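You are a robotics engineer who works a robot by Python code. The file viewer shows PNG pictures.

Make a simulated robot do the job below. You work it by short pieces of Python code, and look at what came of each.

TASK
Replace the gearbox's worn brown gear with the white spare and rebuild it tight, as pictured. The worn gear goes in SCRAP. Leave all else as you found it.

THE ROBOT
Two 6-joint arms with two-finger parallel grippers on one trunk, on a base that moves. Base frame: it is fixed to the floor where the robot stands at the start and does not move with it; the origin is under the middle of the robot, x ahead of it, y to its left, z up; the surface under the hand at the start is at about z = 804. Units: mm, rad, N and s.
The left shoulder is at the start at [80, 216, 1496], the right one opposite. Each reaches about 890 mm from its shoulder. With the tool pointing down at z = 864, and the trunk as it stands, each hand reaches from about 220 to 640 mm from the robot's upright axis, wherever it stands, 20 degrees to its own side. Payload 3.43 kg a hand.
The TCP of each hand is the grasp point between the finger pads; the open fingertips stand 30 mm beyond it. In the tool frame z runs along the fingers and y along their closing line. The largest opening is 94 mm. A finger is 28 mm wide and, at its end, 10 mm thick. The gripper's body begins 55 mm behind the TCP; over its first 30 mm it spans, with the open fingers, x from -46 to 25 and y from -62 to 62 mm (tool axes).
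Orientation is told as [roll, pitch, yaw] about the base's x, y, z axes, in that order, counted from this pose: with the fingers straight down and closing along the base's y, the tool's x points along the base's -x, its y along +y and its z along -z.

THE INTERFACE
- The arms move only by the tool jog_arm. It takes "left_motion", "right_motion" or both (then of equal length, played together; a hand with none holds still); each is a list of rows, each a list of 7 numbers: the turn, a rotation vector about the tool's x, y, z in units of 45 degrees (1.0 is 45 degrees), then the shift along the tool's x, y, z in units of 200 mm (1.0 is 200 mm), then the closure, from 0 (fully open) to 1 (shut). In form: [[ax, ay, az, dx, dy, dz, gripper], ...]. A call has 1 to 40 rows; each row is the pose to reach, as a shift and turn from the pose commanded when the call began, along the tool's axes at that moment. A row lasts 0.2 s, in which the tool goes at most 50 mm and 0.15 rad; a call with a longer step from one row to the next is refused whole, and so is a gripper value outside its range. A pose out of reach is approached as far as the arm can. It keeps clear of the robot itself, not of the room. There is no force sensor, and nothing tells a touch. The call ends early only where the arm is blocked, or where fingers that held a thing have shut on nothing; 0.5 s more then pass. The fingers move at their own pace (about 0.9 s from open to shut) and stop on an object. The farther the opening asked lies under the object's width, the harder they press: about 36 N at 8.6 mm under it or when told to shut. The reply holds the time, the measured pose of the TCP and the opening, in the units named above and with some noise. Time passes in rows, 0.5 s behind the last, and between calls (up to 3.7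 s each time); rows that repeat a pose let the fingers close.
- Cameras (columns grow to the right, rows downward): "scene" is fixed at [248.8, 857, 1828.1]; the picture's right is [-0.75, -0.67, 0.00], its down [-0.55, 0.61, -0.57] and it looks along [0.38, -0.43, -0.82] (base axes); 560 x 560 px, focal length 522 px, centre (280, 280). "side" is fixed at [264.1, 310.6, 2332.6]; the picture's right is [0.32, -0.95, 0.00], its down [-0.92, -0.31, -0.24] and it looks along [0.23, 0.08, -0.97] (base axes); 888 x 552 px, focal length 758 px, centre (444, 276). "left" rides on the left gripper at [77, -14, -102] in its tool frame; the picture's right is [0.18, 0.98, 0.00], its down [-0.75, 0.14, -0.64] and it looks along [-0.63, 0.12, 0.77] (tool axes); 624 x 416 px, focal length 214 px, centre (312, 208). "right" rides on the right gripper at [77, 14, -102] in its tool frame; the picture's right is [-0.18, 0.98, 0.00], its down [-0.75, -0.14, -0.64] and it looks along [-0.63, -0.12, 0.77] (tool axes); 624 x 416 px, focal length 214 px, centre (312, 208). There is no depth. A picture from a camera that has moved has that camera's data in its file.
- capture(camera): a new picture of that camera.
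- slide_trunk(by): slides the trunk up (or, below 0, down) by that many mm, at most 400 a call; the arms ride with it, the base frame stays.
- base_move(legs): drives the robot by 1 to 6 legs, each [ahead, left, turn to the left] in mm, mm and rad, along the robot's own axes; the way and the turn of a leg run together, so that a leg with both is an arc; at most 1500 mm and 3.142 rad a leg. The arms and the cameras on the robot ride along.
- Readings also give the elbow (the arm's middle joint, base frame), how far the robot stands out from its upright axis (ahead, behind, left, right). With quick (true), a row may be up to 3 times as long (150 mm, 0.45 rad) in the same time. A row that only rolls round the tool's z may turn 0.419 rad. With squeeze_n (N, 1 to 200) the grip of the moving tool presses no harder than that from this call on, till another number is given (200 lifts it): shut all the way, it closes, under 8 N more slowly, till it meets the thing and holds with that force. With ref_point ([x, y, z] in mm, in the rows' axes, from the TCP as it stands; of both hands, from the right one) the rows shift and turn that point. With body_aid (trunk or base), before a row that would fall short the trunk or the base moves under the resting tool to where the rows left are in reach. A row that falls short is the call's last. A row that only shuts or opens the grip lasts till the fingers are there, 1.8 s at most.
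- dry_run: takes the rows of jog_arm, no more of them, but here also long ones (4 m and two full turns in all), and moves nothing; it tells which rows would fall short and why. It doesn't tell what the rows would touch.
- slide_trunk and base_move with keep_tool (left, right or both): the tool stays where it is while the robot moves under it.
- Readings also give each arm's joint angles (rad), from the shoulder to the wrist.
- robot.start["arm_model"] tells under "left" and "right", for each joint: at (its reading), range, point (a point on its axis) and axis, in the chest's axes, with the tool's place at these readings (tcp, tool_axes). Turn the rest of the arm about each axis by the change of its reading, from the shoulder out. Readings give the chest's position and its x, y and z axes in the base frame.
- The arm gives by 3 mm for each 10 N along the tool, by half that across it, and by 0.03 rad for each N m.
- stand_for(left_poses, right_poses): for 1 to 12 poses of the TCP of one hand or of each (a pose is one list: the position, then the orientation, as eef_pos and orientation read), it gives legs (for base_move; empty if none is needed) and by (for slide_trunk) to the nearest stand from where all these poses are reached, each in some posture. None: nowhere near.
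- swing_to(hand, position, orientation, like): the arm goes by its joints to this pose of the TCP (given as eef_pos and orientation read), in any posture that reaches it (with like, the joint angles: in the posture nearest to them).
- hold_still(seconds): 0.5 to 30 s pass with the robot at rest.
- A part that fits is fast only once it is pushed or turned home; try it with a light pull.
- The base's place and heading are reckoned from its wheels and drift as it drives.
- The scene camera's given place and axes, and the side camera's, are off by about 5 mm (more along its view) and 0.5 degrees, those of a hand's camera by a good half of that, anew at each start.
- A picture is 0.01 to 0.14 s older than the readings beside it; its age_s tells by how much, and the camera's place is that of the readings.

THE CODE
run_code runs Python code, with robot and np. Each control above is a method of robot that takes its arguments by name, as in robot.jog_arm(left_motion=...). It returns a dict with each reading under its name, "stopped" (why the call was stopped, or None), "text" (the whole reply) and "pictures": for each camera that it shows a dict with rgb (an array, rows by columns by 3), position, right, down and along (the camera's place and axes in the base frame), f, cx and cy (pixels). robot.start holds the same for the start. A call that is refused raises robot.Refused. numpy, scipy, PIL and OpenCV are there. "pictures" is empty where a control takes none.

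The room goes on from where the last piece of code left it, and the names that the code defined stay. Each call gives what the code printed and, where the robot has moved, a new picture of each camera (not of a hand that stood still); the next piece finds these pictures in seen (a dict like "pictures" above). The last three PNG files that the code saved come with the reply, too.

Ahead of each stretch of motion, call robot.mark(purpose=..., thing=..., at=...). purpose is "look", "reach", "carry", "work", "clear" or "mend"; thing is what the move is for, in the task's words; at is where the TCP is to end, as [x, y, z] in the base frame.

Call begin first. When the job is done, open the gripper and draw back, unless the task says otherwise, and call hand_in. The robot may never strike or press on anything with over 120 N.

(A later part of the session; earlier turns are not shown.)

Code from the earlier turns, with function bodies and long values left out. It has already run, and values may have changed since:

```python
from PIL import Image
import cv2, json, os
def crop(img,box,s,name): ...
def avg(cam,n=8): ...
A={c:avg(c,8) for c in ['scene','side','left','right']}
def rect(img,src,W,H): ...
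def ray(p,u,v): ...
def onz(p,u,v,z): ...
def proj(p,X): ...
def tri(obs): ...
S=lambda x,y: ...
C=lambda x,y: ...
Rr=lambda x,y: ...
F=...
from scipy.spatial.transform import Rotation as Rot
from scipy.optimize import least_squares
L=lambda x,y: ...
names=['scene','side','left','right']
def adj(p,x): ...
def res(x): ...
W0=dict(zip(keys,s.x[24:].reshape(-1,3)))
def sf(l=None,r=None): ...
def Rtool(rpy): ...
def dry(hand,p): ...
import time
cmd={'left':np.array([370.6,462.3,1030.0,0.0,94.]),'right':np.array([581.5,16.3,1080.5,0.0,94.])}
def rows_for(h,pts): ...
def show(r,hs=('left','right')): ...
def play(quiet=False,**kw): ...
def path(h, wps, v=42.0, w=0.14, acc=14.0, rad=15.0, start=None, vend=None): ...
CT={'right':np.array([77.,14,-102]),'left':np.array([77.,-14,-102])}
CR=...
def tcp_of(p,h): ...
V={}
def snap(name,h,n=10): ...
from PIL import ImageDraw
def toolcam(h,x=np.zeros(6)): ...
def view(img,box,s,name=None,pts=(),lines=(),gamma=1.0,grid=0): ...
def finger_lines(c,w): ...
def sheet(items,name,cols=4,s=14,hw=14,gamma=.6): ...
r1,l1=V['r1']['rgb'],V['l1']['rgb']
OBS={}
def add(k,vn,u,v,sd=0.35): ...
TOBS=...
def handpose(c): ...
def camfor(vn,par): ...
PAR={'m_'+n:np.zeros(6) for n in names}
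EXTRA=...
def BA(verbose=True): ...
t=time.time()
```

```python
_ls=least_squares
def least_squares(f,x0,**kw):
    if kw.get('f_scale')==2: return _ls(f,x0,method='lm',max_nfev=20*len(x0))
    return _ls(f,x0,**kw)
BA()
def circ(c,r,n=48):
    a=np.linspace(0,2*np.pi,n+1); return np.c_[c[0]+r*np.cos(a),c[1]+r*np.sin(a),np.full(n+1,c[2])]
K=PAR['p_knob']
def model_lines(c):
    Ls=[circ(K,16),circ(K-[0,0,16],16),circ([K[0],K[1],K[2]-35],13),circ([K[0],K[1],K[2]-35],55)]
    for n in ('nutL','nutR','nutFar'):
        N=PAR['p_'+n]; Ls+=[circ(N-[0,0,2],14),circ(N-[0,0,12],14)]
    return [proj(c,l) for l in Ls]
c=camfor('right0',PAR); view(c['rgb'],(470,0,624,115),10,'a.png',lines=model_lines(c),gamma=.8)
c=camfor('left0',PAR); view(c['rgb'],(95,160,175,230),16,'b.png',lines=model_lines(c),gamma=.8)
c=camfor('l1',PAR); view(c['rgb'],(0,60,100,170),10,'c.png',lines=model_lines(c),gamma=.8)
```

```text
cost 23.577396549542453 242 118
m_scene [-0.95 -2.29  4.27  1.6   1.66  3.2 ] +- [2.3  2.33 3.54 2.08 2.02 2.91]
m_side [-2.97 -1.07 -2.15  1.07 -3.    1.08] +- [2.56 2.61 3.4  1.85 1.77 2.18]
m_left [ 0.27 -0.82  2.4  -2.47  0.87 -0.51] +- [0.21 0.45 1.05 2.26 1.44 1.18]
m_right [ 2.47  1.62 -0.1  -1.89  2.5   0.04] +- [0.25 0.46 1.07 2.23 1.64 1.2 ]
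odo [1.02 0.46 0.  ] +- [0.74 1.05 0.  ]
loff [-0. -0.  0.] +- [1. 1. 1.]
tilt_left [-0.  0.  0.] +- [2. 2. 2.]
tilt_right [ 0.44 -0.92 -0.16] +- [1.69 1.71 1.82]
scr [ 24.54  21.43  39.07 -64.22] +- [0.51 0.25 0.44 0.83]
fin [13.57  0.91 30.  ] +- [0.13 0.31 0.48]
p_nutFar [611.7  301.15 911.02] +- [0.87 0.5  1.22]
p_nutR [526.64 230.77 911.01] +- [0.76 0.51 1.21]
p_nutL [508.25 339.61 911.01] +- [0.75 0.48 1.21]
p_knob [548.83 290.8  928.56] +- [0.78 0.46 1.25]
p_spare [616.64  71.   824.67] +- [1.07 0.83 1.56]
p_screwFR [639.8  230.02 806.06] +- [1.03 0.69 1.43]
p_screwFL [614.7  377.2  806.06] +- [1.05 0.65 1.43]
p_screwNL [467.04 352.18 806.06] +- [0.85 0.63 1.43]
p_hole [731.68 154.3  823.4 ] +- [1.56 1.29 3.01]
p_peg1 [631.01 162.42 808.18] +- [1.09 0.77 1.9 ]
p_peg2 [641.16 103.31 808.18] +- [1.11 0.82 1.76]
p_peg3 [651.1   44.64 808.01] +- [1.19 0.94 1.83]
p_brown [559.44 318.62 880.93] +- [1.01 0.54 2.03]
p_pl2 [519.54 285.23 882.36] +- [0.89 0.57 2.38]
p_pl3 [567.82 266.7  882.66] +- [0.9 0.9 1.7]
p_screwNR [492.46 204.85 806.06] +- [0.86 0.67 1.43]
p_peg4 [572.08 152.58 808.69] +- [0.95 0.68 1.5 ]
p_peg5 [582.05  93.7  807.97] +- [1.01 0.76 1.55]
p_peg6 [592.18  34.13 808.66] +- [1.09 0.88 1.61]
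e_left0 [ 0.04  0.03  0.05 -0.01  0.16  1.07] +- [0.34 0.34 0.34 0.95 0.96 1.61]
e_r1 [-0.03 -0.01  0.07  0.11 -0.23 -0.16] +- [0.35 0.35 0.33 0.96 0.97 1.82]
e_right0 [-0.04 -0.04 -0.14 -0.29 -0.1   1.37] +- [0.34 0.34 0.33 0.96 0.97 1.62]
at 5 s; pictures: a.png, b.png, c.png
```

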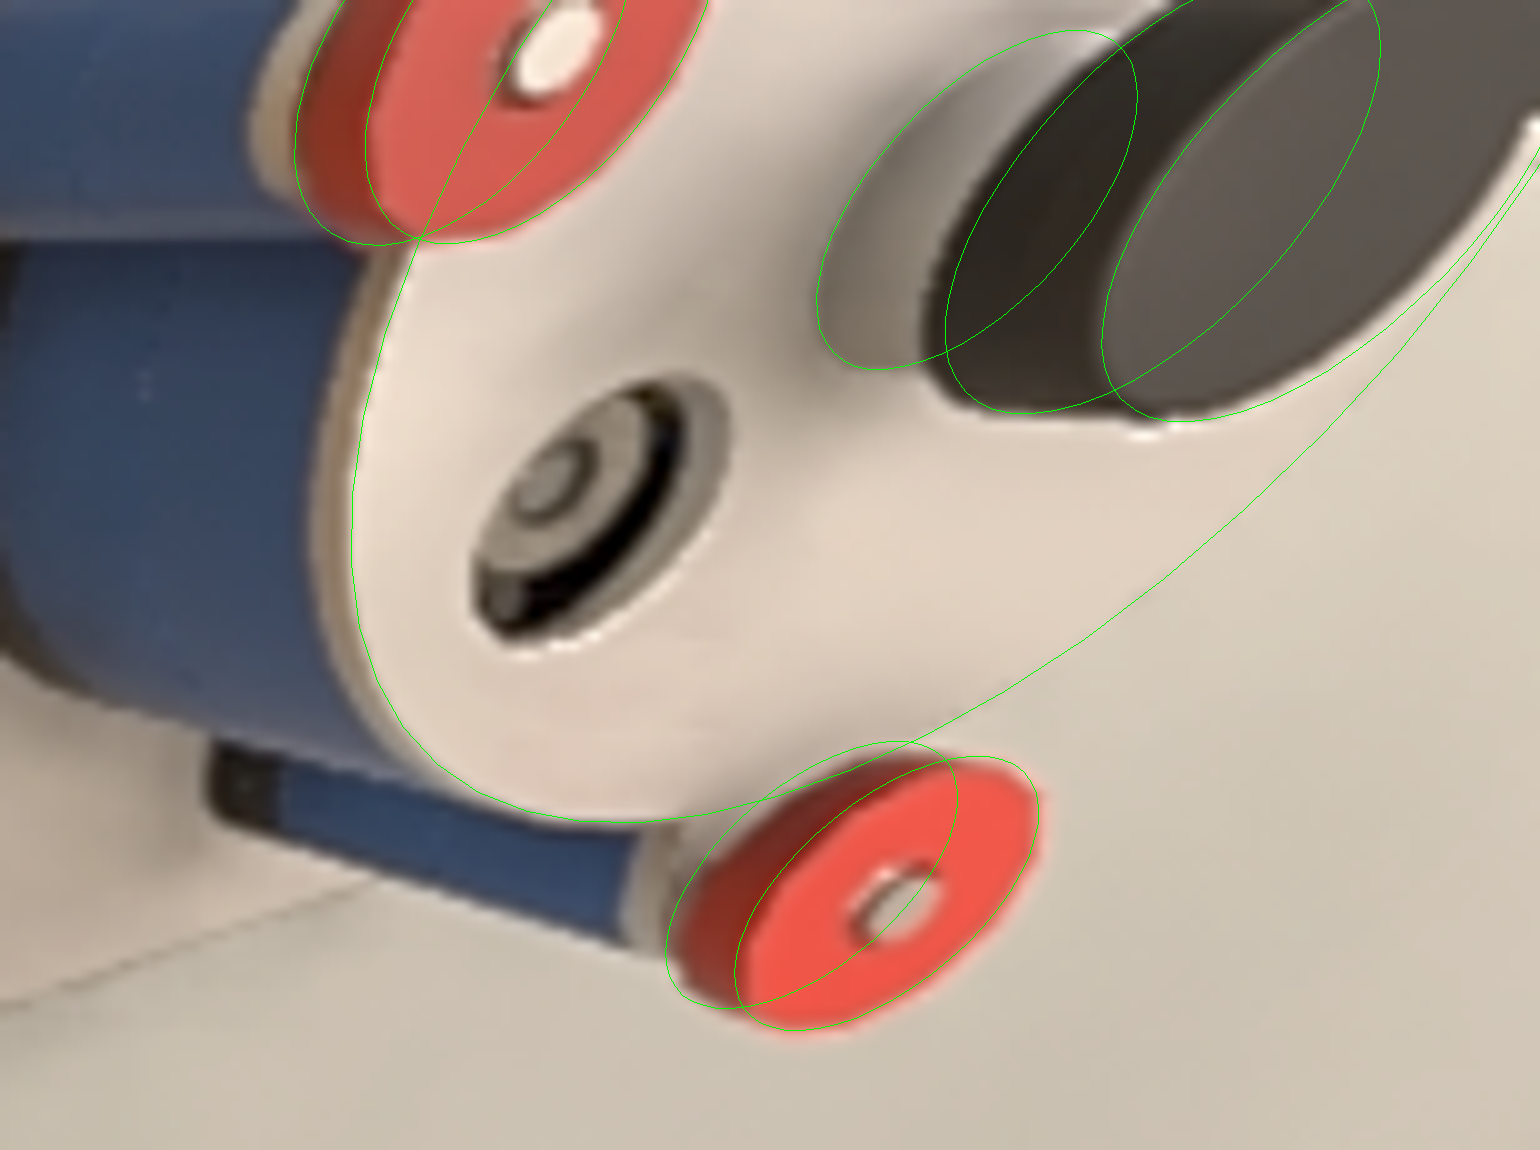

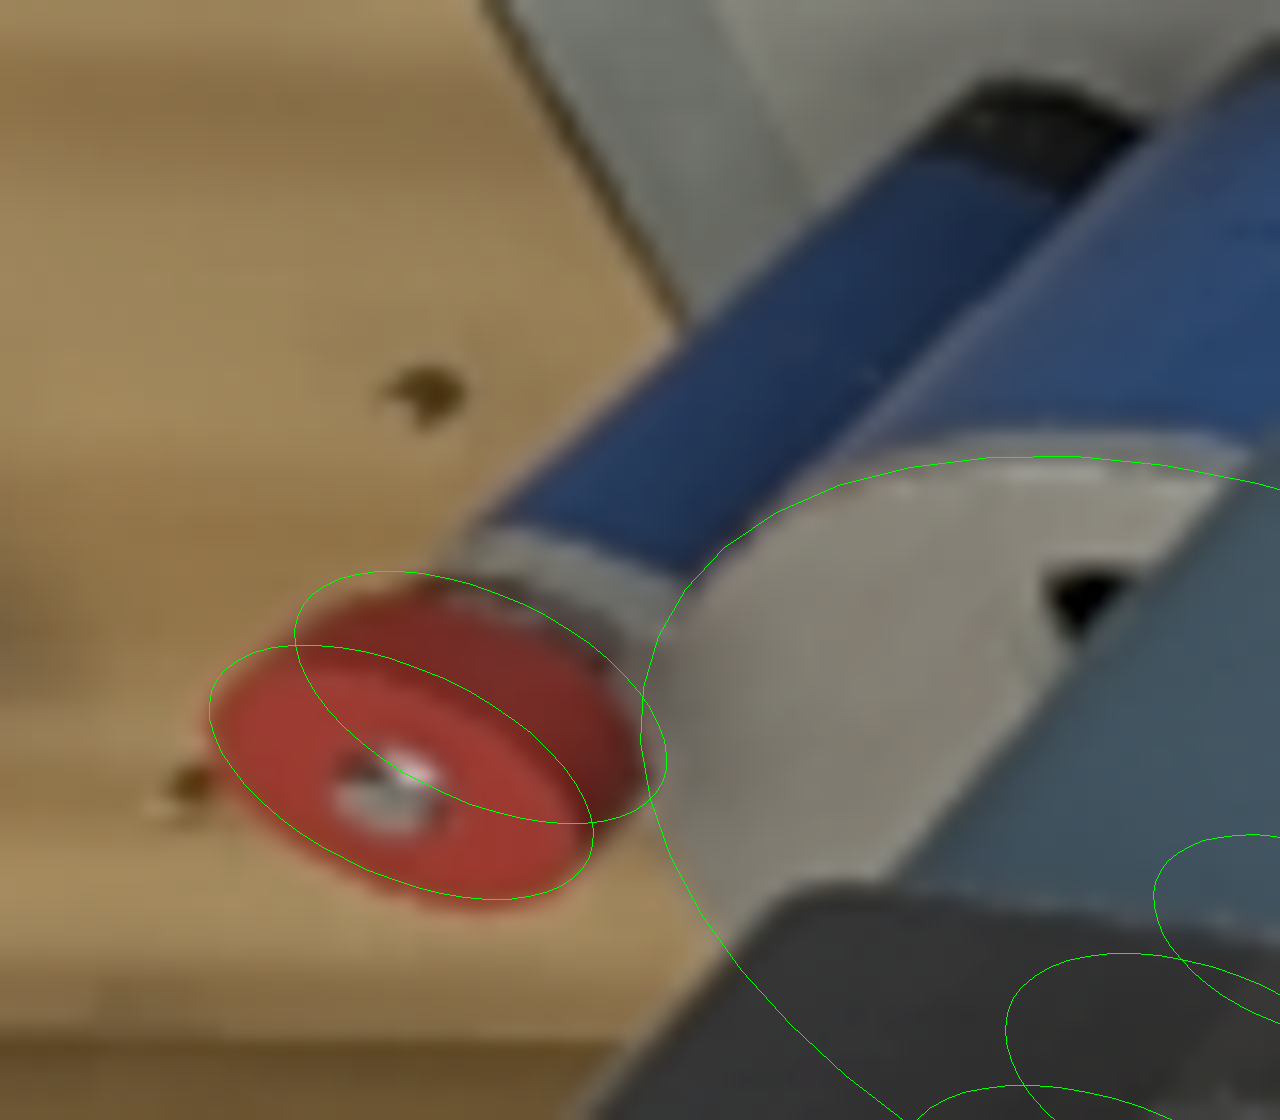

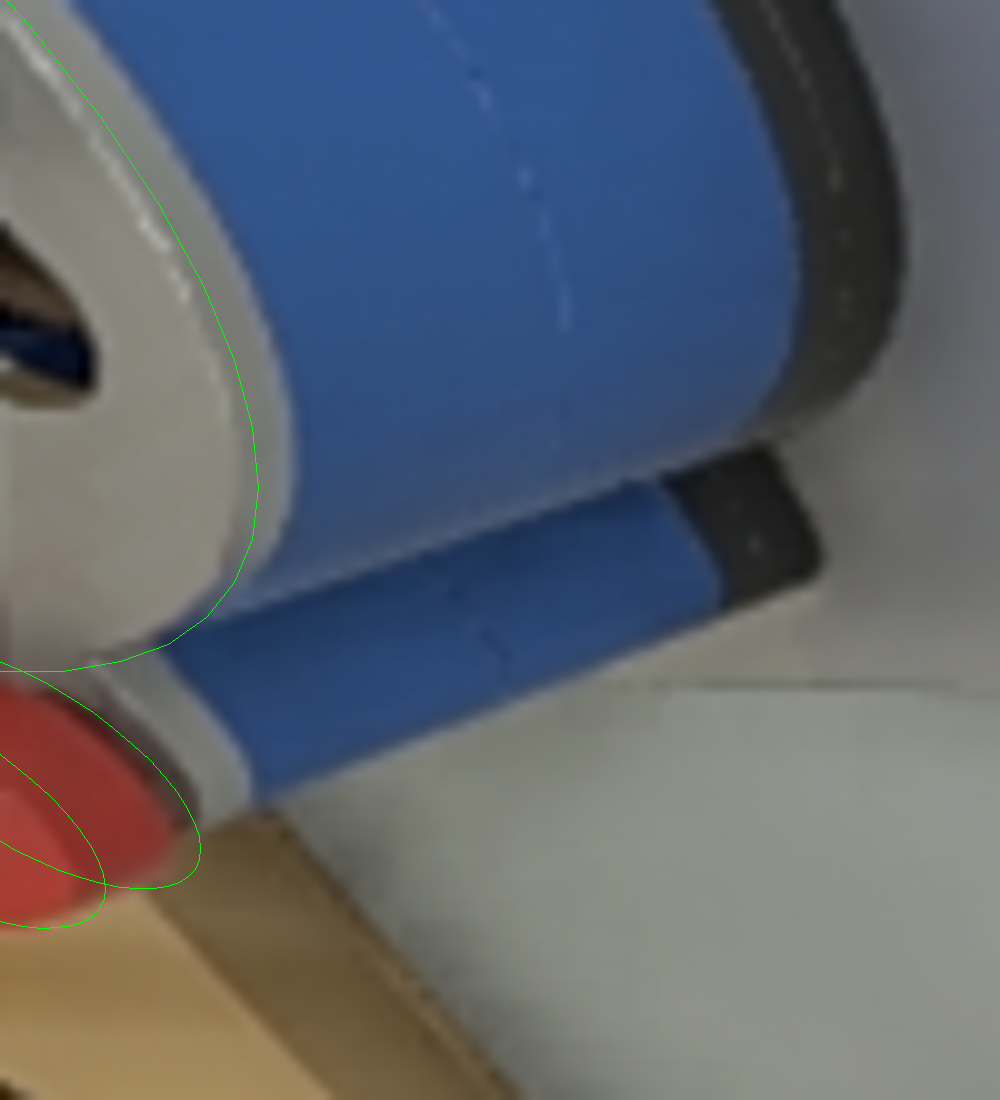

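```python
robot.mark(purpose='reach',thing='gearbox knob',at=[548.8,290.8,943])
r=play(right=path('right',[[548.8,290.8,975,None,50],[548.8,290.8,943,None,46]],v=25,acc=10))
snap('r2','right',16)
c=camfor('r2',PAR); view(c['rgb'],(170,20,450,260),5,'a.png',lines=model_lines(c),gamma=.8)
```

```text
t=6.0 right cmd [548.8 290.8 943.    0.   46. ] pos [549.9, 291.3, 942.8] err [ 1.1  0.5 -0.2] ori [-0.001, 0.002, 0.002] w 47.1 q7 0.836 stop None
r2 cam-tcp [547.72 292.92 944.24] mrad [-1.71  0.91  1.22] cmd [548.8 290.8 943.    0.   46. ]
at 6 s; pictures: scene, right, side, a.png
```

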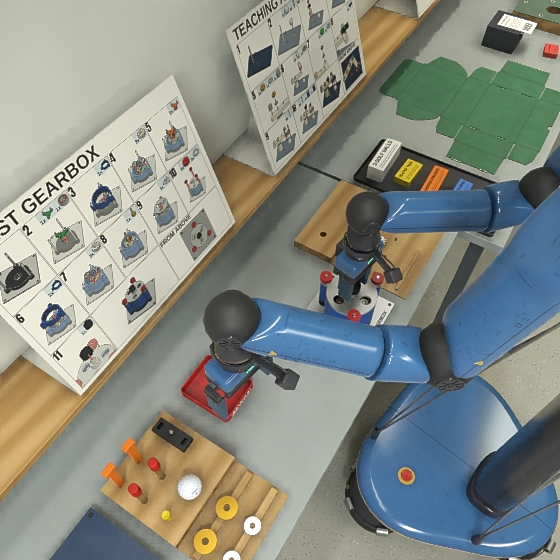

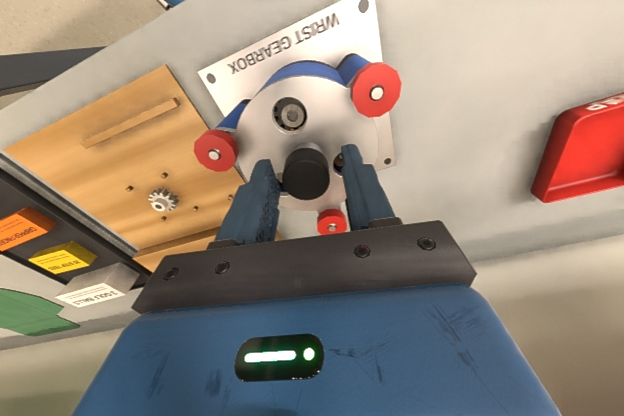

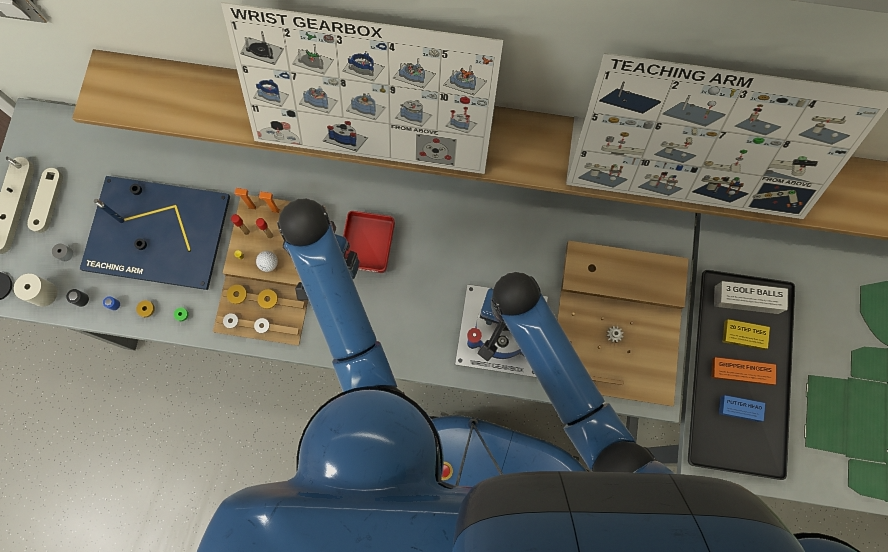

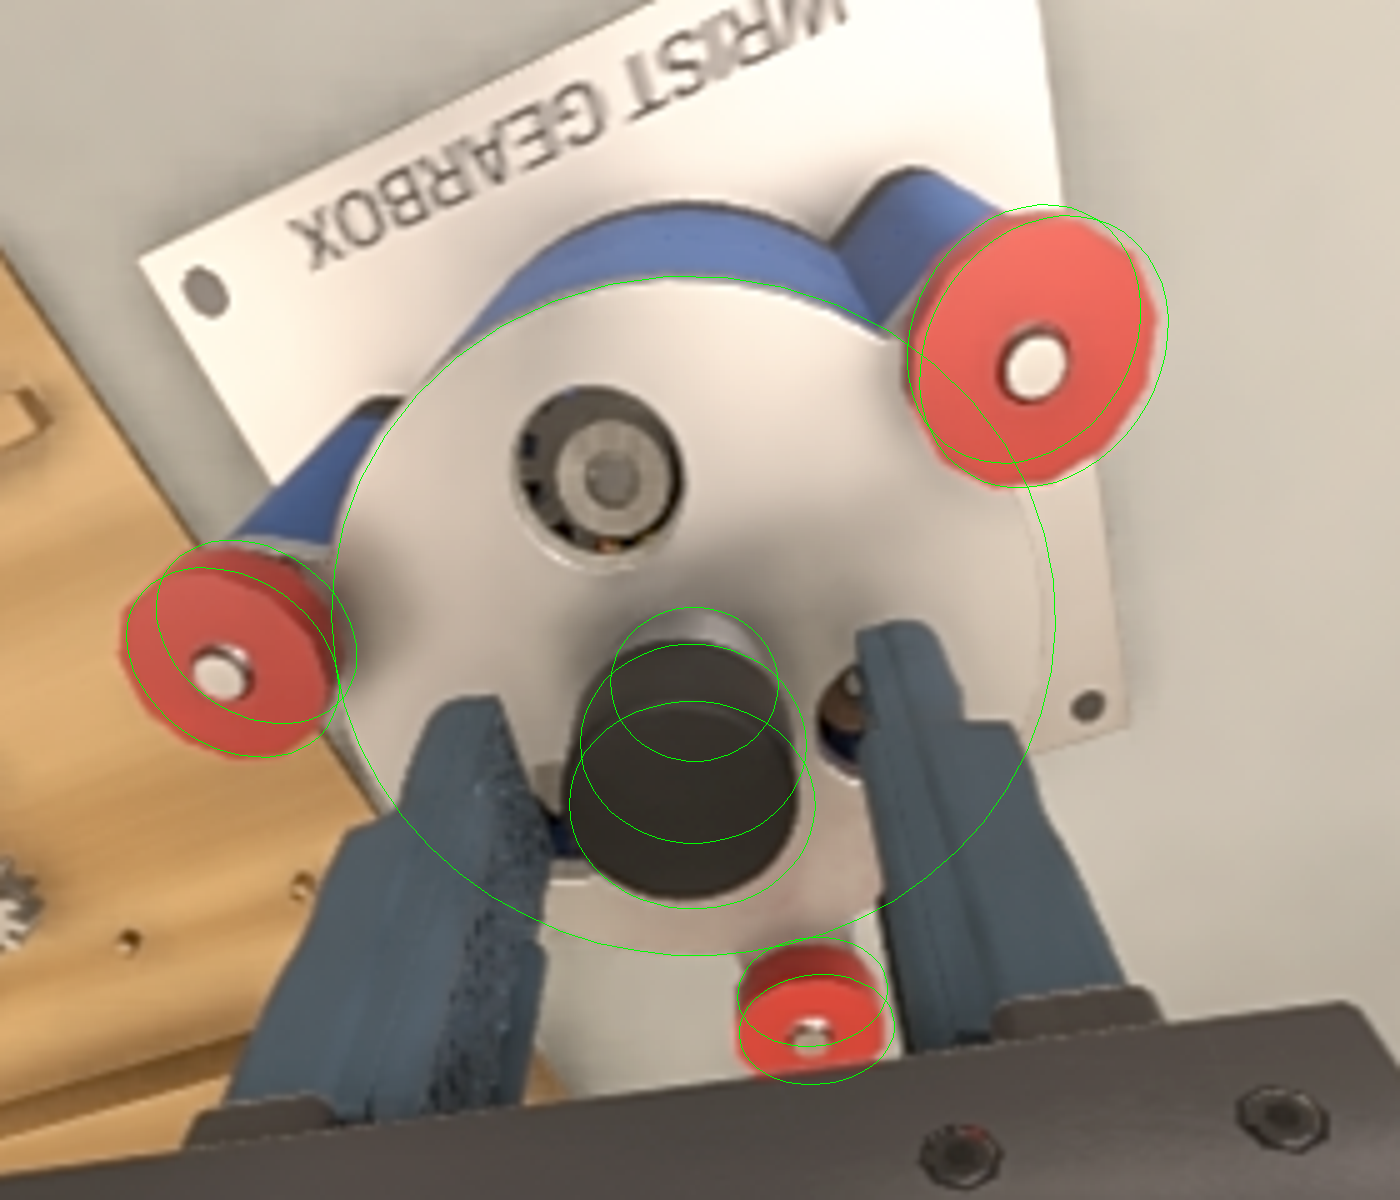

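```python
from scipy.ndimage import map_coordinates, gaussian_filter1d
def sample(c,X,order=3):
    uv=proj(c,X); im=c['rgb'].astype(np.float32)
    return np.stack([map_coordinates(im[...,k],[uv[...,1]-.5,uv[...,0]-.5],order=order,mode='nearest') for k in range(3)],-1)
def fitcirc(c,C,r,w=(1,1,1),pol=0,band=2.,arcs=None,fixr=False,it=3,n=72):
    C=np.array(C,float); a=np.linspace(0,2*np.pi,n,endpoint=False)
    if arcs is not None: a=np.concatenate([np.radians(np.linspace(lo,hi,max(6,int((hi-lo)/4)))) for lo,hi in arcs])
    for i in range(it):
        t=np.linspace(-band,band,41); rr=r+t
        X=np.stack([C[0]+np.outer(np.cos(a),rr),C[1]+np.outer(np.sin(a),rr),np.full((len(a),41),C[2])],-1)
        I=sample(c,X)@np.array(w,float); g=gaussian_filter1d(I,1.5,axis=1,order=1,mode='nearest')
        g=np.abs(g) if pol==0 else g*pol
        j=g.argmax(1); ok=(j>1)&(j<39); Pp=X[np.arange(len(a)),j][ok,:2]
        if ok.sum()<5: return C,r,9.9,0
        f=lambda x:np.linalg.norm(Pp-x[:2],axis=1)-(r if fixr else x[2])
        s=_ls(f,[C[0],C[1],r],loss='cauchy',f_scale=.2); C[:2]=s.x[:2]
        if not fixr: r=s.x[2]
        band=max(band*.7,min(band,1.2))
    return C,r,np.median(np.abs(s.fun)),(np.abs(s.fun)<.45).sum()/len(a)
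def auto(vn,ks,shift=(0,0),quiet=False):
    c=camfor(vn,PAR); sh=np.r_[shift,0]
    for k in ks:
        X=PAR['p_'+k]+sh; uv=proj(c,X)
        if not(6<uv[0]<618 and 4<uv[1]<410): continue
        if k.startswith('screw'): o=fitcirc(c,X,4,pol=1,band=3.); r0=4
        elif k.startswith('nut'): o=fitcirc(c,X,3,w=(0,1,1),pol=-1,band=2.); r0=3.1
        good=o[3]>.7 and abs(o[1]-r0)<.5
        if not quiet: print(vn,k,'d',o[0][:2]-X[:2]+sh[:2],'r %.2f res %.2f in %.2f'%o[1:],'' if good else 'SKIP')
        if good: add(k,vn,*proj(c,o[0]),0.2 if k[0]=='s' else .3)
KS=['screwNL','screwNR','screwFL','screwFR','nutL','nutR','nutFar']
auto('r1',KS);auto('r2',KS,(0,-1));auto('l1',['screwFL'],(0,-2))
for vn in ('r1','r2'):
    c=camfor(vn,PAR);o=fitcirc(c,PAR['p_knob'],16,pol=1,arcs=[(-75,75)]);print(o, fitcirc(c,PAR['p_knob'],16,pol=1,arcs=[(-75,75)],fixr=True))
    print(fitcirc(c,PAR['p_knob']-[0,0,18],16,pol=1,arcs=[(110,250)],fixr=True))
BA()
```

```text
r1 screwNL d [0.27 0.13] r 4.17 res 0.07 in 1.00 
r1 screwNR d [0.01 0.15] r 4.21 res 0.08 in 1.00 
r1 screwFL d [-0.05  0.23] r 4.05 res 0.07 in 1.00 
r1 screwFR d [0.01 0.22] r 4.07 res 0.14 in 0.93 
r1 nutL d [0.25 0.16] r 3.23 res 0.06 in 1.00 
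r1 nutR d [ 0.54 -0.51] r 3.10 res 0.12 in 1.00 
r1 nutFar d [0.96 0.19] r 2.97 res 0.12 in 1.00 
r2 screwNL d [ 0.5  -0.75] r 4.28 res 0.08 in 0.79 
r2 screwNR d [ 0.21 -0.47] r 4.22 res 0.09 in 1.00 
r2 screwFL d [ 0.27 -0.55] r 4.22 res 0.14 in 1.00 
r2 screwFR d [-0.47 -2.74] r 4.65 res 0.45 in 0.49 SKIP
r2 nutL d [ 0.03 -1.14] r 3.15 res 0.06 in 1.00 
r2 nutR d [ 0.24 -1.75] r 3.18 res 0.06 in 1.00 
r2 nutFar d [ 0.97 -1.28] r 3.05 res 0.11 in 0.93 
l1 screwFL d [ 0.12 -0.86] r 4.28 res 0.08 in 1.00 
(array([548.45, 290.54, 928.56]), np.float64(15.4031855618362), np.float64(0.06480890912503146), np.float64(0.9459459459459459)) (array([547.73, 290.48, 928.56]), 16, np.float64(0.12530104958133315), np.float64(0.918918918918919))
(array([549.21, 290.5 , 910.56]), 16, np.float64(0.06143774254763201), np.float64(1.0))
(array([547.7 , 289.38, 928.56]), np.float64(15.415016090445837), np.float64(0.05653591327245877), np.float64(0.972972972972973)) (array([547.01, 289.32, 928.56]), 16, np.float64(0.1351384195900458), np.float64(0.972972972972973))
(array([548.79, 289.27, 910.56]), 16, np.float64(0.06597692535610378), np.float64(1.0))
cost 31.505107375889427 268 130
m_scene [-1.01 -2.46  3.76  1.68  1.74  3.39] +- [2.3  2.32 3.46 2.06 2.01 2.86]
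m_side [-2.74 -1.02 -2.41  1.15 -3.08  1.33] +- [2.55 2.6  3.35 1.83 1.76 2.16]
m_left [ 0.27 -0.88  2.36 -2.92  0.74 -0.51] +- [0.2  0.44 1.05 2.1  1.39 1.15]
m_right [ 2.53  1.59 -0.12 -2.07  2.07  0.04] +- [0.24 0.44 1.07 2.07 1.6  1.18]
odo [ 1.04 -0.01  0.  ] +- [0.69 1.   0.  ]
loff [-0.05  0.07 -0.08] +- [0.81 0.84 0.89]
tilt_left [ 0.14  0.07 -0.02] +- [1.79 1.9  1.89]
tilt_right [-1.03 -0.69 -0.31] +- [1.61 1.6  1.79]
scr [ 24.49  21.47  39.14 -64.16] +- [0.5  0.25 0.44 0.82]
fin [13.57  0.92 30.01] +- [0.13 0.31 0.48]
p_nutFar [611.94 300.43 911.51] +- [0.79 0.37 1.16]
p_nutR [526.74 229.81 911.5 ] +- [0.67 0.41 1.16]
p_nutL [508.2 338.9 911.5] +- [0.65 0.35 1.16]
p_knob [548.89 290.11 928.59] +- [0.7  0.37 1.21]
p_spare [616.51  70.3  825.09] +- [0.98 0.76 1.49]
p_screwFR [639.83 229.34 806.19] +- [0.89 0.55 1.32]
p_screwFL [614.69 376.59 806.2 ] +- [0.88 0.48 1.32]
p_screwNL [467.44 351.56 806.2 ] +- [0.7  0.46 1.31]
p_hole [731.63 153.52 823.82] +- [1.5  1.24 2.98]
p_peg1 [630.99 161.68 808.51] +- [1.01 0.7  1.85]
p_peg2 [641.04 102.57 808.58] +- [1.03 0.75 1.69]
p_peg3 [650.92  43.94 808.52] +- [1.11 0.88 1.76]
p_brown [559.42 317.9  881.03] +- [0.94 0.46 2.  ]
p_pl2 [519.47 284.6  882.72] +- [0.82 0.5  2.35]
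p_pl3 [567.92 265.99 882.82] +- [0.82 0.85 1.67]
p_screwNR [492.52 204.39 806.2 ] +- [0.71 0.53 1.32]
p_peg4 [572.04 151.86 809.02] +- [0.86 0.6  1.45]
p_peg5 [581.96  93.01 808.37] +- [0.92 0.7  1.48]
p_peg6 [592.03  33.47 809.11] +- [1.01 0.82 1.53]
e_left0 [ 0.04 -0.01  0.14 -0.16  0.05  0.89] +- [0.34 0.34 0.33 0.94 0.96 1.57]
e_r1 [-0.04 -0.49 -0.06  0.24 -0.71 -0.36] +- [0.27 0.26 0.28 0.88 0.88 1.47]
e_right0 [-0.04 -0.01 -0.08 -0.07 -0.11  1.38] +- [0.33 0.34 0.33 0.95 0.96 1.6 ]
e_l1 [-0.01  0.01 -0.01  0.04  0.02 -0.02] +- [0.34 0.34 0.35 0.97 0.99 1.89]
e_r2 [ 0.02  0.48  0.   -0.5   0.54  0.05] +- [0.27 0.26 0.27 0.91 0.89 1.5 ]
at 6 s; pictures: none, as the robot has not moved
```

```python
def at(h,**kw):
    p=cmd[h].copy()
    for k,v in kw.items():
        i='x y z yaw w'.split().index(k[1:] if k[0]=='d' else k)
        p[i]=p[i]+v if k[0]=='d' else v
    return p
robot.mark(purpose='work',thing='gearbox knob',at=[548.6,289.6,952])
g=at('right',x=548.6,y=289.6,w=40); g2=g.copy(); g2[4]=0
r=play(right=[g,g2])
snap('r3','right',12)
KNOB_GRASP=cmd['right'].copy()
r=play(right=[at('right',dz=d) for d in (1.5,3,5,7,9)])
snap('r4','right',12)
def relpose(vn,ks=KS,shift=(0,0)):
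    # how the hand truly stands against its commanded pose, from the fixed features
    auto(vn,ks,shift,quiet=True)
    ob=[(k,OBS[(k,vn)]) for k in ks if (k,vn) in OBS]
    def f(e):
        p=dict(PAR);p['e_'+vn]=e;c=camfor(vn,p)
        return np.r_[e/[3,3,3,.003,.003,.02],np.concatenate([(proj(c,PAR['p_'+k])-o[:2])/o[2] for k,o in ob])]
    s=_ls(f,np.zeros(6)); PAR['e_'+vn]=s.x
    print(vn,'pose err',s.x*[1,1,1,1e3,1e3,1e3],'n',len(ob),'cost %.1f'%s.cost)
    return camfor(vn,PAR)
for vn in ('r3','r4'): relpose(vn)
def side_by(ims,name):
    o=Image.new('RGB',(sum(i.width for i in ims),max(i.height for i in ims)));x=0
    for i in ims: o.paste(i,(x,0));x+=i.width
    o.save(name)
side_by([view(V[v]['rgb'],(245,115,375,245),6,gamma=.6) for v in ('r3','r4')],'a.png')
```

```text
t=7.3 right cmd [548.6 289.6 943.    0.    0. ] pos [549.8, 290.0, 944.5] err [1.2 0.4 1.5] ori [-0.001, 0.002, 0.002] w 30.3 q7 0.834 stop None
r3 cam-tcp [548.89 289.63 943.41] mrad [-1.34  1.47  3.52] cmd [548.6 289.6 943.    0.    0. ]
t=8.7 right cmd [548.6 289.6 952.    0.    0. ] pos [549.9, 289.7, 954.1] err [1.3 0.1 2.1] ori [-0.001, 0.002, 0.002] w 30.3 q7 0.833 stop None
r4 cam-tcp [549.22 290.22 952.74] mrad [-2.1   1.05  1.71] cmd [548.6 289.6 952.    0.    0. ]
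r3 pose err [ 0.33  0.09  0.38 -1.82  0.94 -0.36] n 5 cost 0.4
r4 pose err [ 0.85  0.37 -0.19 -2.23  1.23 -0.43] n 5 cost 0.6
at 9 s; pictures: scene, right, side, a.png
```

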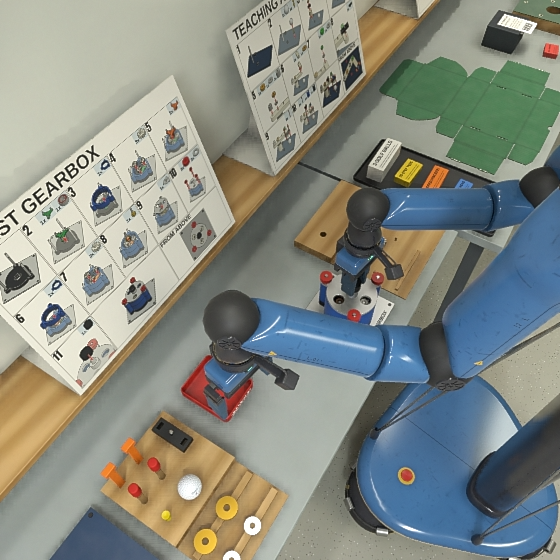

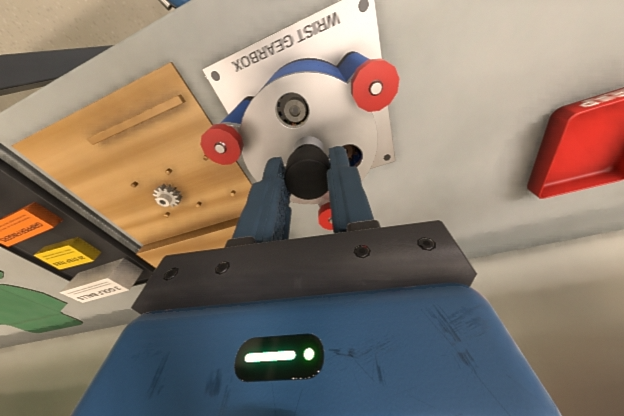

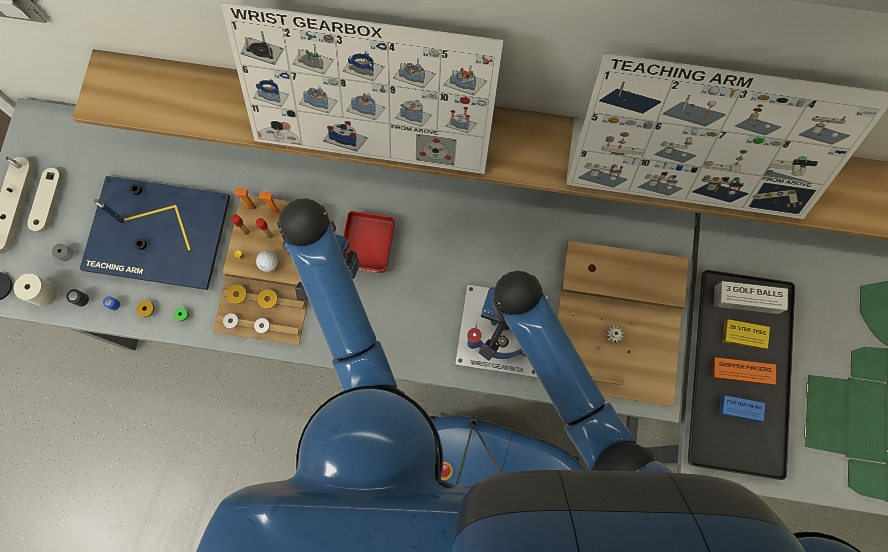

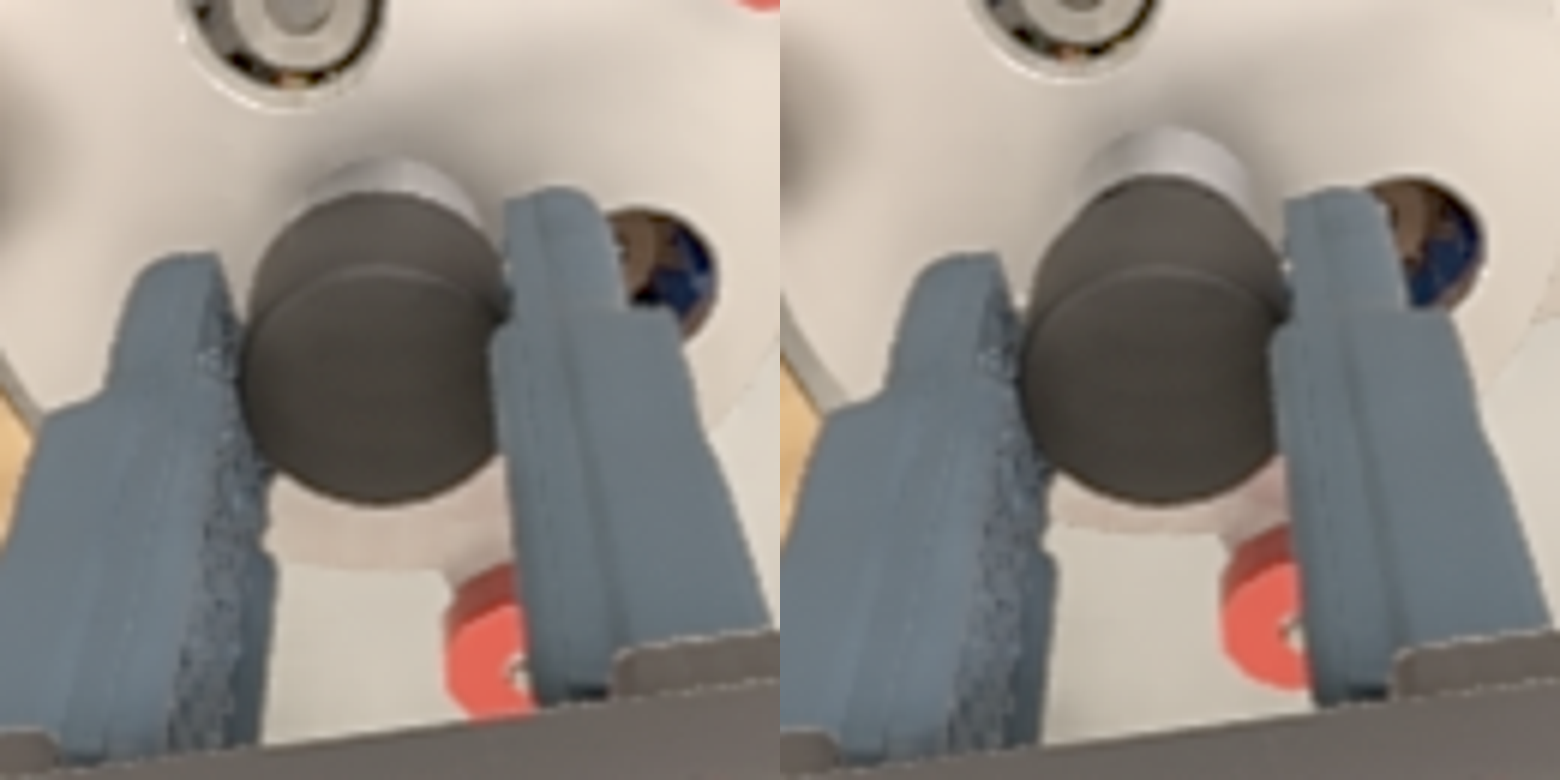

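```python
robot.mark(purpose='carry',thing='gearbox knob',at=[628,-14,837])
r=play(right=path('right',[[None,None,985],[575,180,975],[628,-14,900],[628,-14,856]],rad=18))
snap('r5','right',12)
c=camfor('r5',PAR); view(c['rgb'],(200,0,624,260),3.6,'a.png',pts=[proj(c,PAR[k]) for k in PAR if k[:2]=='p_'],gamma=.8)
snap('side1','side',4);snap('scene1','scene',4)
side_by([view(V['side1']['rgb'],(460,275,550,365),8),view(V['scene1']['rgb'],(305,250,395,340),8)],'b.png')
```

```text
t=11.5 right cmd [628. -14. 856.   0.   0.] pos [629.2, -13.8, 855.8] err [ 1.2  0.2 -0.2] ori [-0.001, 0.002, 0.003] w 30.3 q7 0.08 stop None
r5 cam-tcp [628.8  -14.36 858.13] mrad [-0.02  2.04  0.69] cmd [628. -14. 856.   0.   0.]
at 11 s; pictures: scene, right, side, a.png, b.png
```

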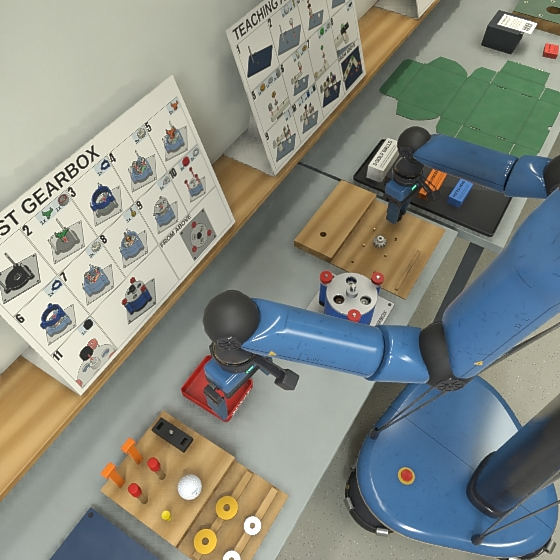

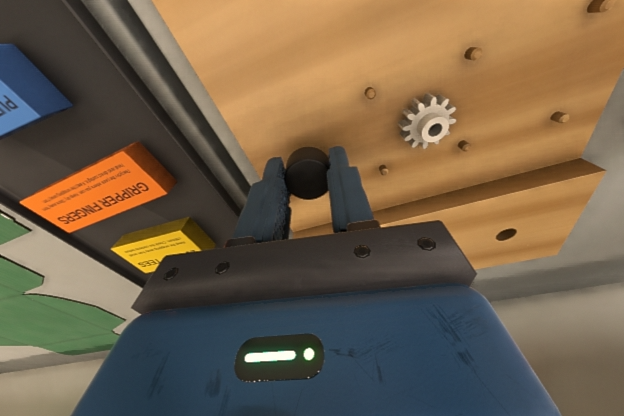

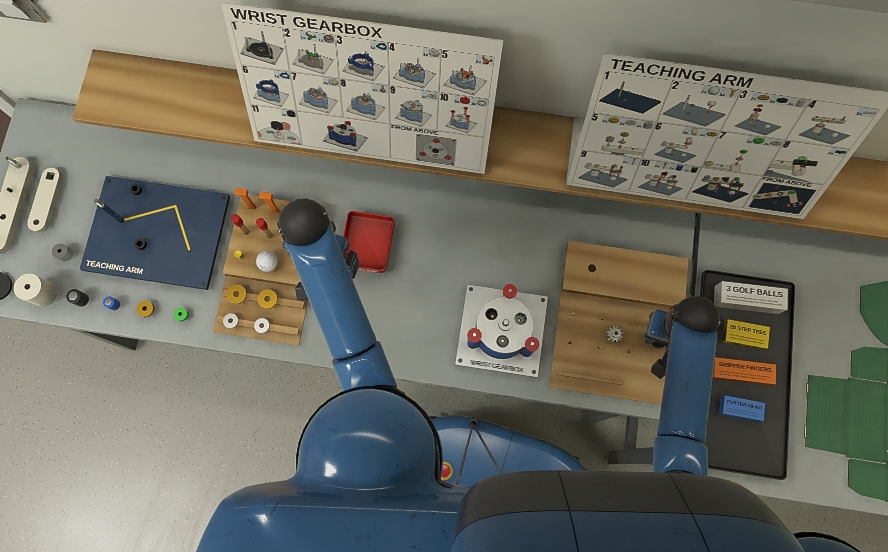

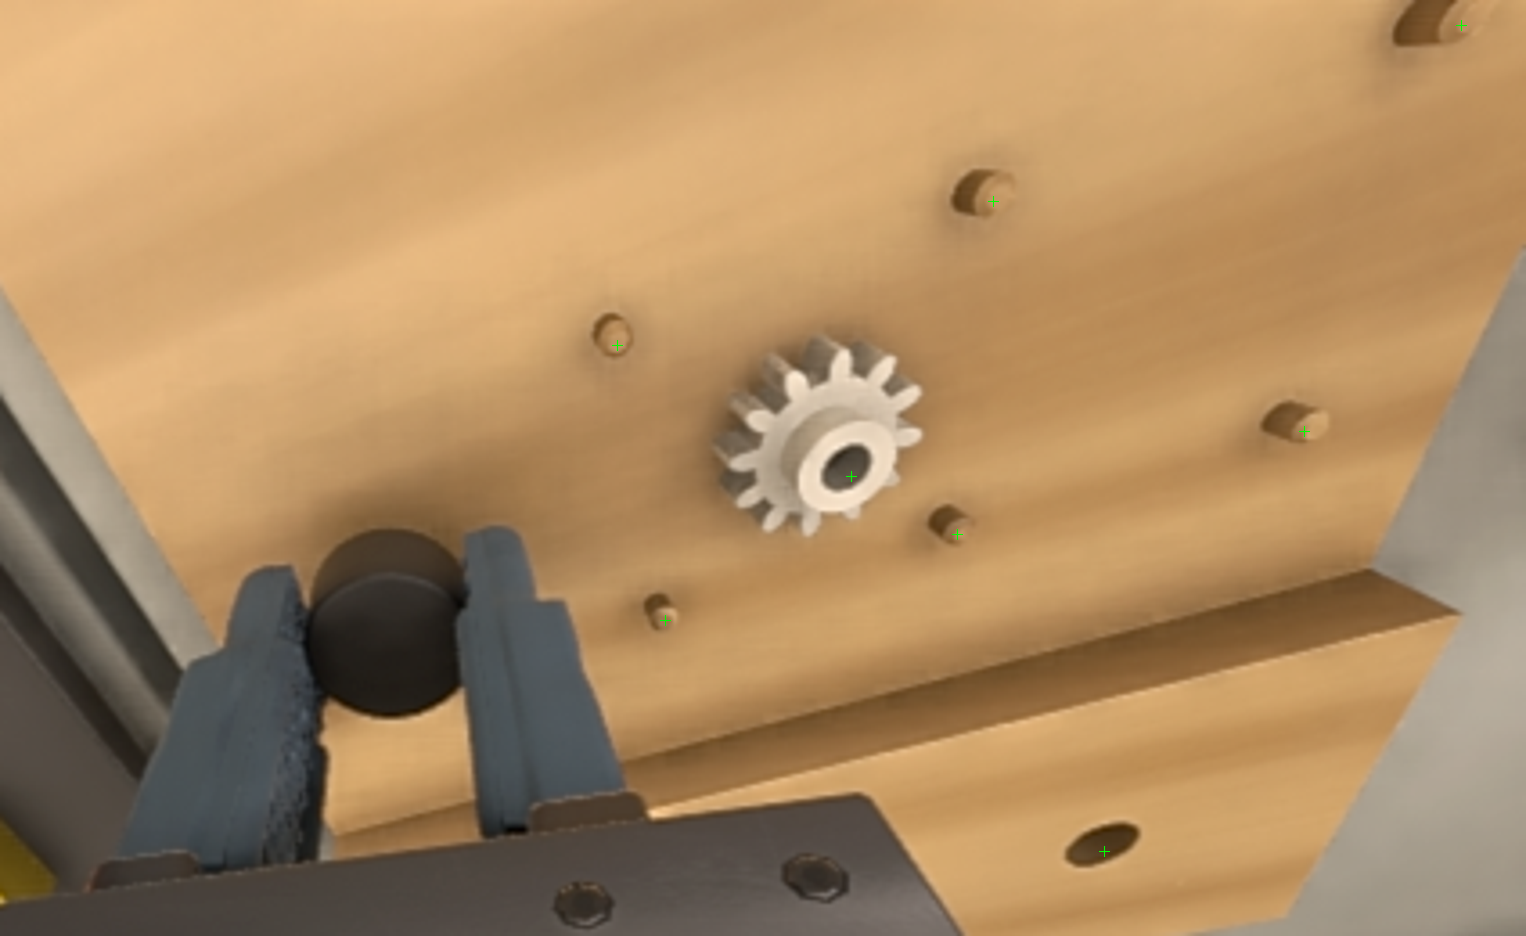

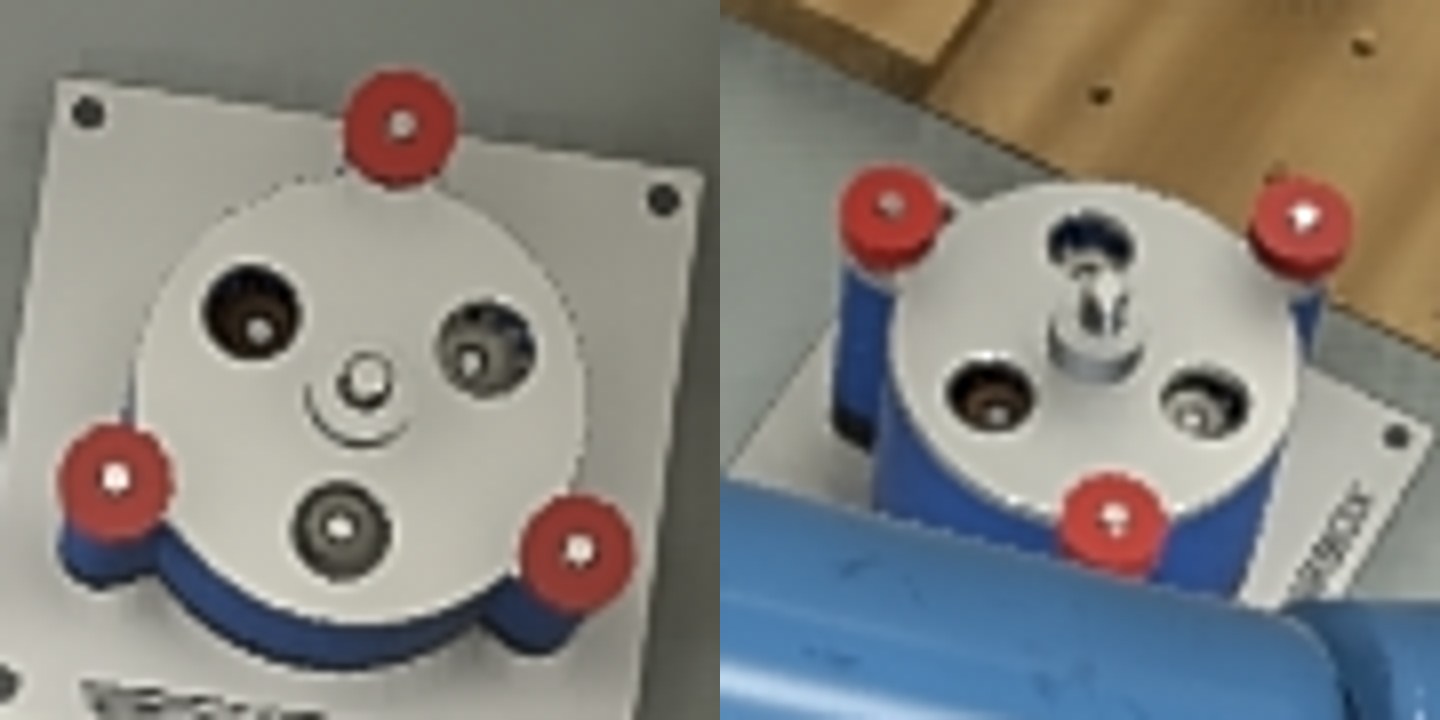

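```python
Q=lambda x,y:(200+x/3.6,y/3.6)
for k,(x,y) in dict(peg6=(615,339),peg5=(996,193),peg1=(1311,425),peg2=(958,530),peg3=(665,619),hole=(1102,844)).items(): add(k,'r5',*Q(x,y),0.5)
c=camfor('r5',PAR);o=fitcirc(c,PAR['p_spare']+[-2,0,0],3.6,pol=1);print(o,fitcirc(c,o[0],8,pol=-1));add('spare','r5',*proj(c,o[0]),.25)
for vn in ('r1','r2'):
    c=camfor(vn,PAR);o=fitcirc(c,PAR['p_spare'],3.6,pol=1);print(o);add('spare',vn,*proj(c,o[0]),.3)
PAR['p_step']=np.array([670,205,804.]);add('step','r5',*Q(1372,568),.5);add('step','right0',280+637/4.5,568/4.5,.5)
PAR['p_bc']=np.array([470,170,804.]);add('bc','r1',50+738/5,50+43/5,.5);add('bc','left0',438/4,100+128/4,.5);add('bc','side0',440+549/5,230+785/5,.5)
for (k,vn),o in list(OBS.items()):
    if k.startswith('peg') and vn!='r5': OBS[(k,vn)]=(o[0],o[1],.7)
BA(['m_r','p_','e_r','tilt'])
```

```text
(array([614.83,  69.29, 825.09]), np.float64(4.084083851730721), np.float64(0.06493972785145985), np.float64(1.0)) (array([614.81,  69.31, 825.09]), np.float64(7.953417385454409), np.float64(0.060757801779622866), np.float64(0.9583333333333334))
(array([616.91,  70.66, 825.09]), np.float64(3.6544147377817913), np.float64(0.10938866583595774), np.float64(0.9444444444444444))
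(array([616.5 ,  71.38, 825.09]), np.float64(3.850073827877828), np.float64(0.11152296559711505), np.float64(1.0))
cost 36.201848223708105 332 154
m_right [ 2.73  1.76 -0.1  -0.95  0.63  0.53] +- [0.23 0.43 1.06 1.98 1.5  1.12]
tilt_left [ 0.07  0.07 -0.05] +- [1.79 1.9  1.88]
tilt_right [-0.99 -0.46 -1.83] +- [1.53 1.57 1.55]
p_nutFar [611.66 300.21 911.38] +- [0.68 0.29 1.06]
p_nutR [526.25 229.75 911.38] +- [0.59 0.31 1.06]
p_nutL [507.98 338.93 911.38] +- [0.59 0.28 1.06]
p_knob [548.58 290.06 928.47] +- [0.63 0.31 1.12]
p_spare [615.93  69.91 824.11] +- [0.66 0.39 1.11]
p_screwFR [639.26 229.07 805.92] +- [0.78 0.47 1.2 ]
p_screwFL [614.58 376.46 805.93] +- [0.8  0.41 1.2 ]
p_screwNL [467.15 351.81 805.93] +- [0.65 0.36 1.2 ]
p_hole [731.38 152.99 822.29] +- [0.96 0.66 1.25]
p_peg1 [630.41 161.6  809.11] +- [0.81 0.86 1.35]
p_peg2 [640.53 102.33 808.59] +- [0.82 0.61 1.33]
p_peg3 [650.5   43.59 808.79] +- [0.96 0.51 1.52]
p_brown [559.18 317.86 880.81] +- [0.89 0.42 1.95]
p_pl2 [519.14 284.64 882.56] +- [0.78 0.46 2.31]
p_pl3 [567.52 265.97 882.53] +- [0.74 0.82 1.59]
p_screwNR [491.84 204.47 805.93] +- [0.61 0.44 1.2 ]
p_peg4 [571.35 151.75 808.66] +- [0.87 0.71 1.64]
p_peg5 [581.35  93.13 808.5 ] +- [0.67 0.5  1.21]
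p_peg6 [591.31  33.31 808.78] +- [0.7  0.44 1.35]
e_r1 [-0.25 -0.52 -0.16  0.67 -0.71 -0.2 ] +- [0.22 0.22 0.26 0.83 0.83 1.19]
e_right0 [-0.05 -0.01 -0.08 -0.02 -0.04  1.6 ] +- [0.33 0.33 0.33 0.94 0.96 1.61]
e_r2 [-0.3   0.44 -0.06 -0.27  0.37 -0.15] +- [0.2  0.2  0.22 0.83 0.83 1.16]
e_r3 [-0.03 -0.06  0.2  -0.35  0.26 -0.1 ] +- [0.2  0.2  0.24 0.86 0.84 1.23]
e_r4 [ 0.39  0.15 -0.16 -0.39  0.01 -0.15] +- [0.2  0.2  0.24 0.86 0.84 1.24]
p_step [670.33 197.92 803.46] +- [1.18 1.5  1.74]
p_bc [473.35 165.31 801.42] +- [0.73 0.89 1.85]
e_r5 [ 0.18 -0.01  0.09  0.09 -0.05 -1.23] +- [0.32 0.32 0.33 0.99 1.   1.78]
at 11 s; pictures: none, as the robot has not moved
```

```python
def edge_profile(c,C,r,w,pol,band=2.,n=360):
    a=np.linspace(0,2*np.pi,n,endpoint=False); t=np.linspace(-band,band,81); rr=r+t
    X=np.stack([C[0]+np.outer(np.cos(a),rr),C[1]+np.outer(np.sin(a),rr),np.full((n,81),C[2])],-1)
    I=sample(c,X)@np.array(w,float); g=gaussian_filter1d(I,3,axis=1,order=1,mode='nearest')*pol
    return a,rr[g.argmax(1)],g.max(1)
def topview(c,C,hw,s,gamma=1.):
    # plan view in the plane z=C[2]; up = +x, left = +y
    t=(np.arange(int(2*hw*s))+.5)/s-hw
    X=np.stack([C[0]-t[:,None]+0*t[None],C[1]-t[None]+0*t[:,None],np.full((len(t),len(t)),C[2])],-1)
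    uv=proj(c,X).astype(np.float32)-.5
    im=cv2.remap(c['rgb'],uv[...,0],uv[...,1],cv2.INTER_CUBIC)
    return Image.fromarray((255*(im/255.)**gamma).astype(np.uint8))
def nutphase(c,C,Ns=(12,),quiet=False):
    a,rr,g=edge_profile(c,C,13.8,(0,1,1),1,1.5)
    d=C[:2]-c['position'][:2]; m=(np.cos(a-np.arctan2(d[1],d[0]))>-.1)&(g>.4*np.percentile(g,80))
    out=[]
    for N in Ns:
        B=np.c_[np.ones(len(a)),np.cos(a),np.sin(a),np.cos(2*a),np.sin(2*a),np.cos(N*a),np.sin(N*a)][m]
        x=_ls(lambda x:B@x-rr[m],np.r_[13.8,np.zeros(6)],loss='cauchy',f_scale=.2).x
        out.append((N,round(float(np.hypot(*x[5:])),3),round(float(np.degrees(np.arctan2(x[6],x[5])/N)),1)))
    return out
for vn in ('r1','r2','r4'):
    c=camfor(vn,PAR)
    for k in ('nutR','nutL','nutFar'): print(vn,k,nutphase(c,PAR['p_'+k]-[0,0,1.7],(10,12,14,16,18,20)))
c=camfor('r4',PAR)
side_by([topview(c,PAR['p_'+k]-[0,0,1.7],20,14) for k in ('nutR','nutL')]+[topview(camfor('r1',PAR),PAR['p_nutFar']-[0,0,1.7],20,14)],'a.png')
```

```text
r1 nutR [(10, 0.107, -1.1), (12, 0.14, 10.3), (14, 0.073, -5.9), (16, 0.049, -3.5), (18, 0.062, 5.5), (20, 0.06, 3.1)]
r1 nutL [(10, 0.056, -14.6), (12, 0.195, 8.7), (14, 0.055, 10.2), (16, 0.04, -2.2), (18, 0.042, 9.2), (20, 0.017, 4.9)]
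r1 nutFar [(10, 0.02, -15.9), (12, 0.134, 10.1), (14, 0.012, -10.0), (16, 0.02, -10.5), (18, 0.032, 8.5), (20, 0.046, 4.0)]
r2 nutR [(10, 0.025, 3.5), (12, 0.181, 11.4), (14, 0.02, -9.7), (16, 0.052, -6.4), (18, 0.031, 9.7), (20, 0.031, 1.5)]
r2 nutL [(10, 0.036, 5.5), (12, 0.189, 9.3), (14, 0.038, 3.2), (16, 0.015, -2.3), (18, 0.024, 8.1), (20, 0.025, -0.0)]
r2 nutFar [(10, 0.112, -5.3), (12, 0.139, 8.3), (14, 0.13, -7.9), (16, 0.103, 3.8), (18, 0.033, -7.1), (20, 0.027, -6.0)]
r4 nutR [(10, 0.055, -1.7), (12, 0.158, 10.5), (14, 0.035, -11.0), (16, 0.021, 0.9), (18, 0.009, -8.8), (20, 0.01, 6.3)]
r4 nutL [(10, 0.054, -16.4), (12, 0.19, 10.2), (14, 0.005, 3.1), (16, 0.051, -8.0), (18, 0.06, 7.5), (20, 0.03, 4.7)]
r4 nutFar [(10, 0.107, -14.4), (12, 0.164, 8.3), (14, 0.136, -0.4), (16, 0.018, 0.0), (18, 0.087, -1.9), (20, 0.046, -4.8)]
at 11 s; pictures: a.png
```

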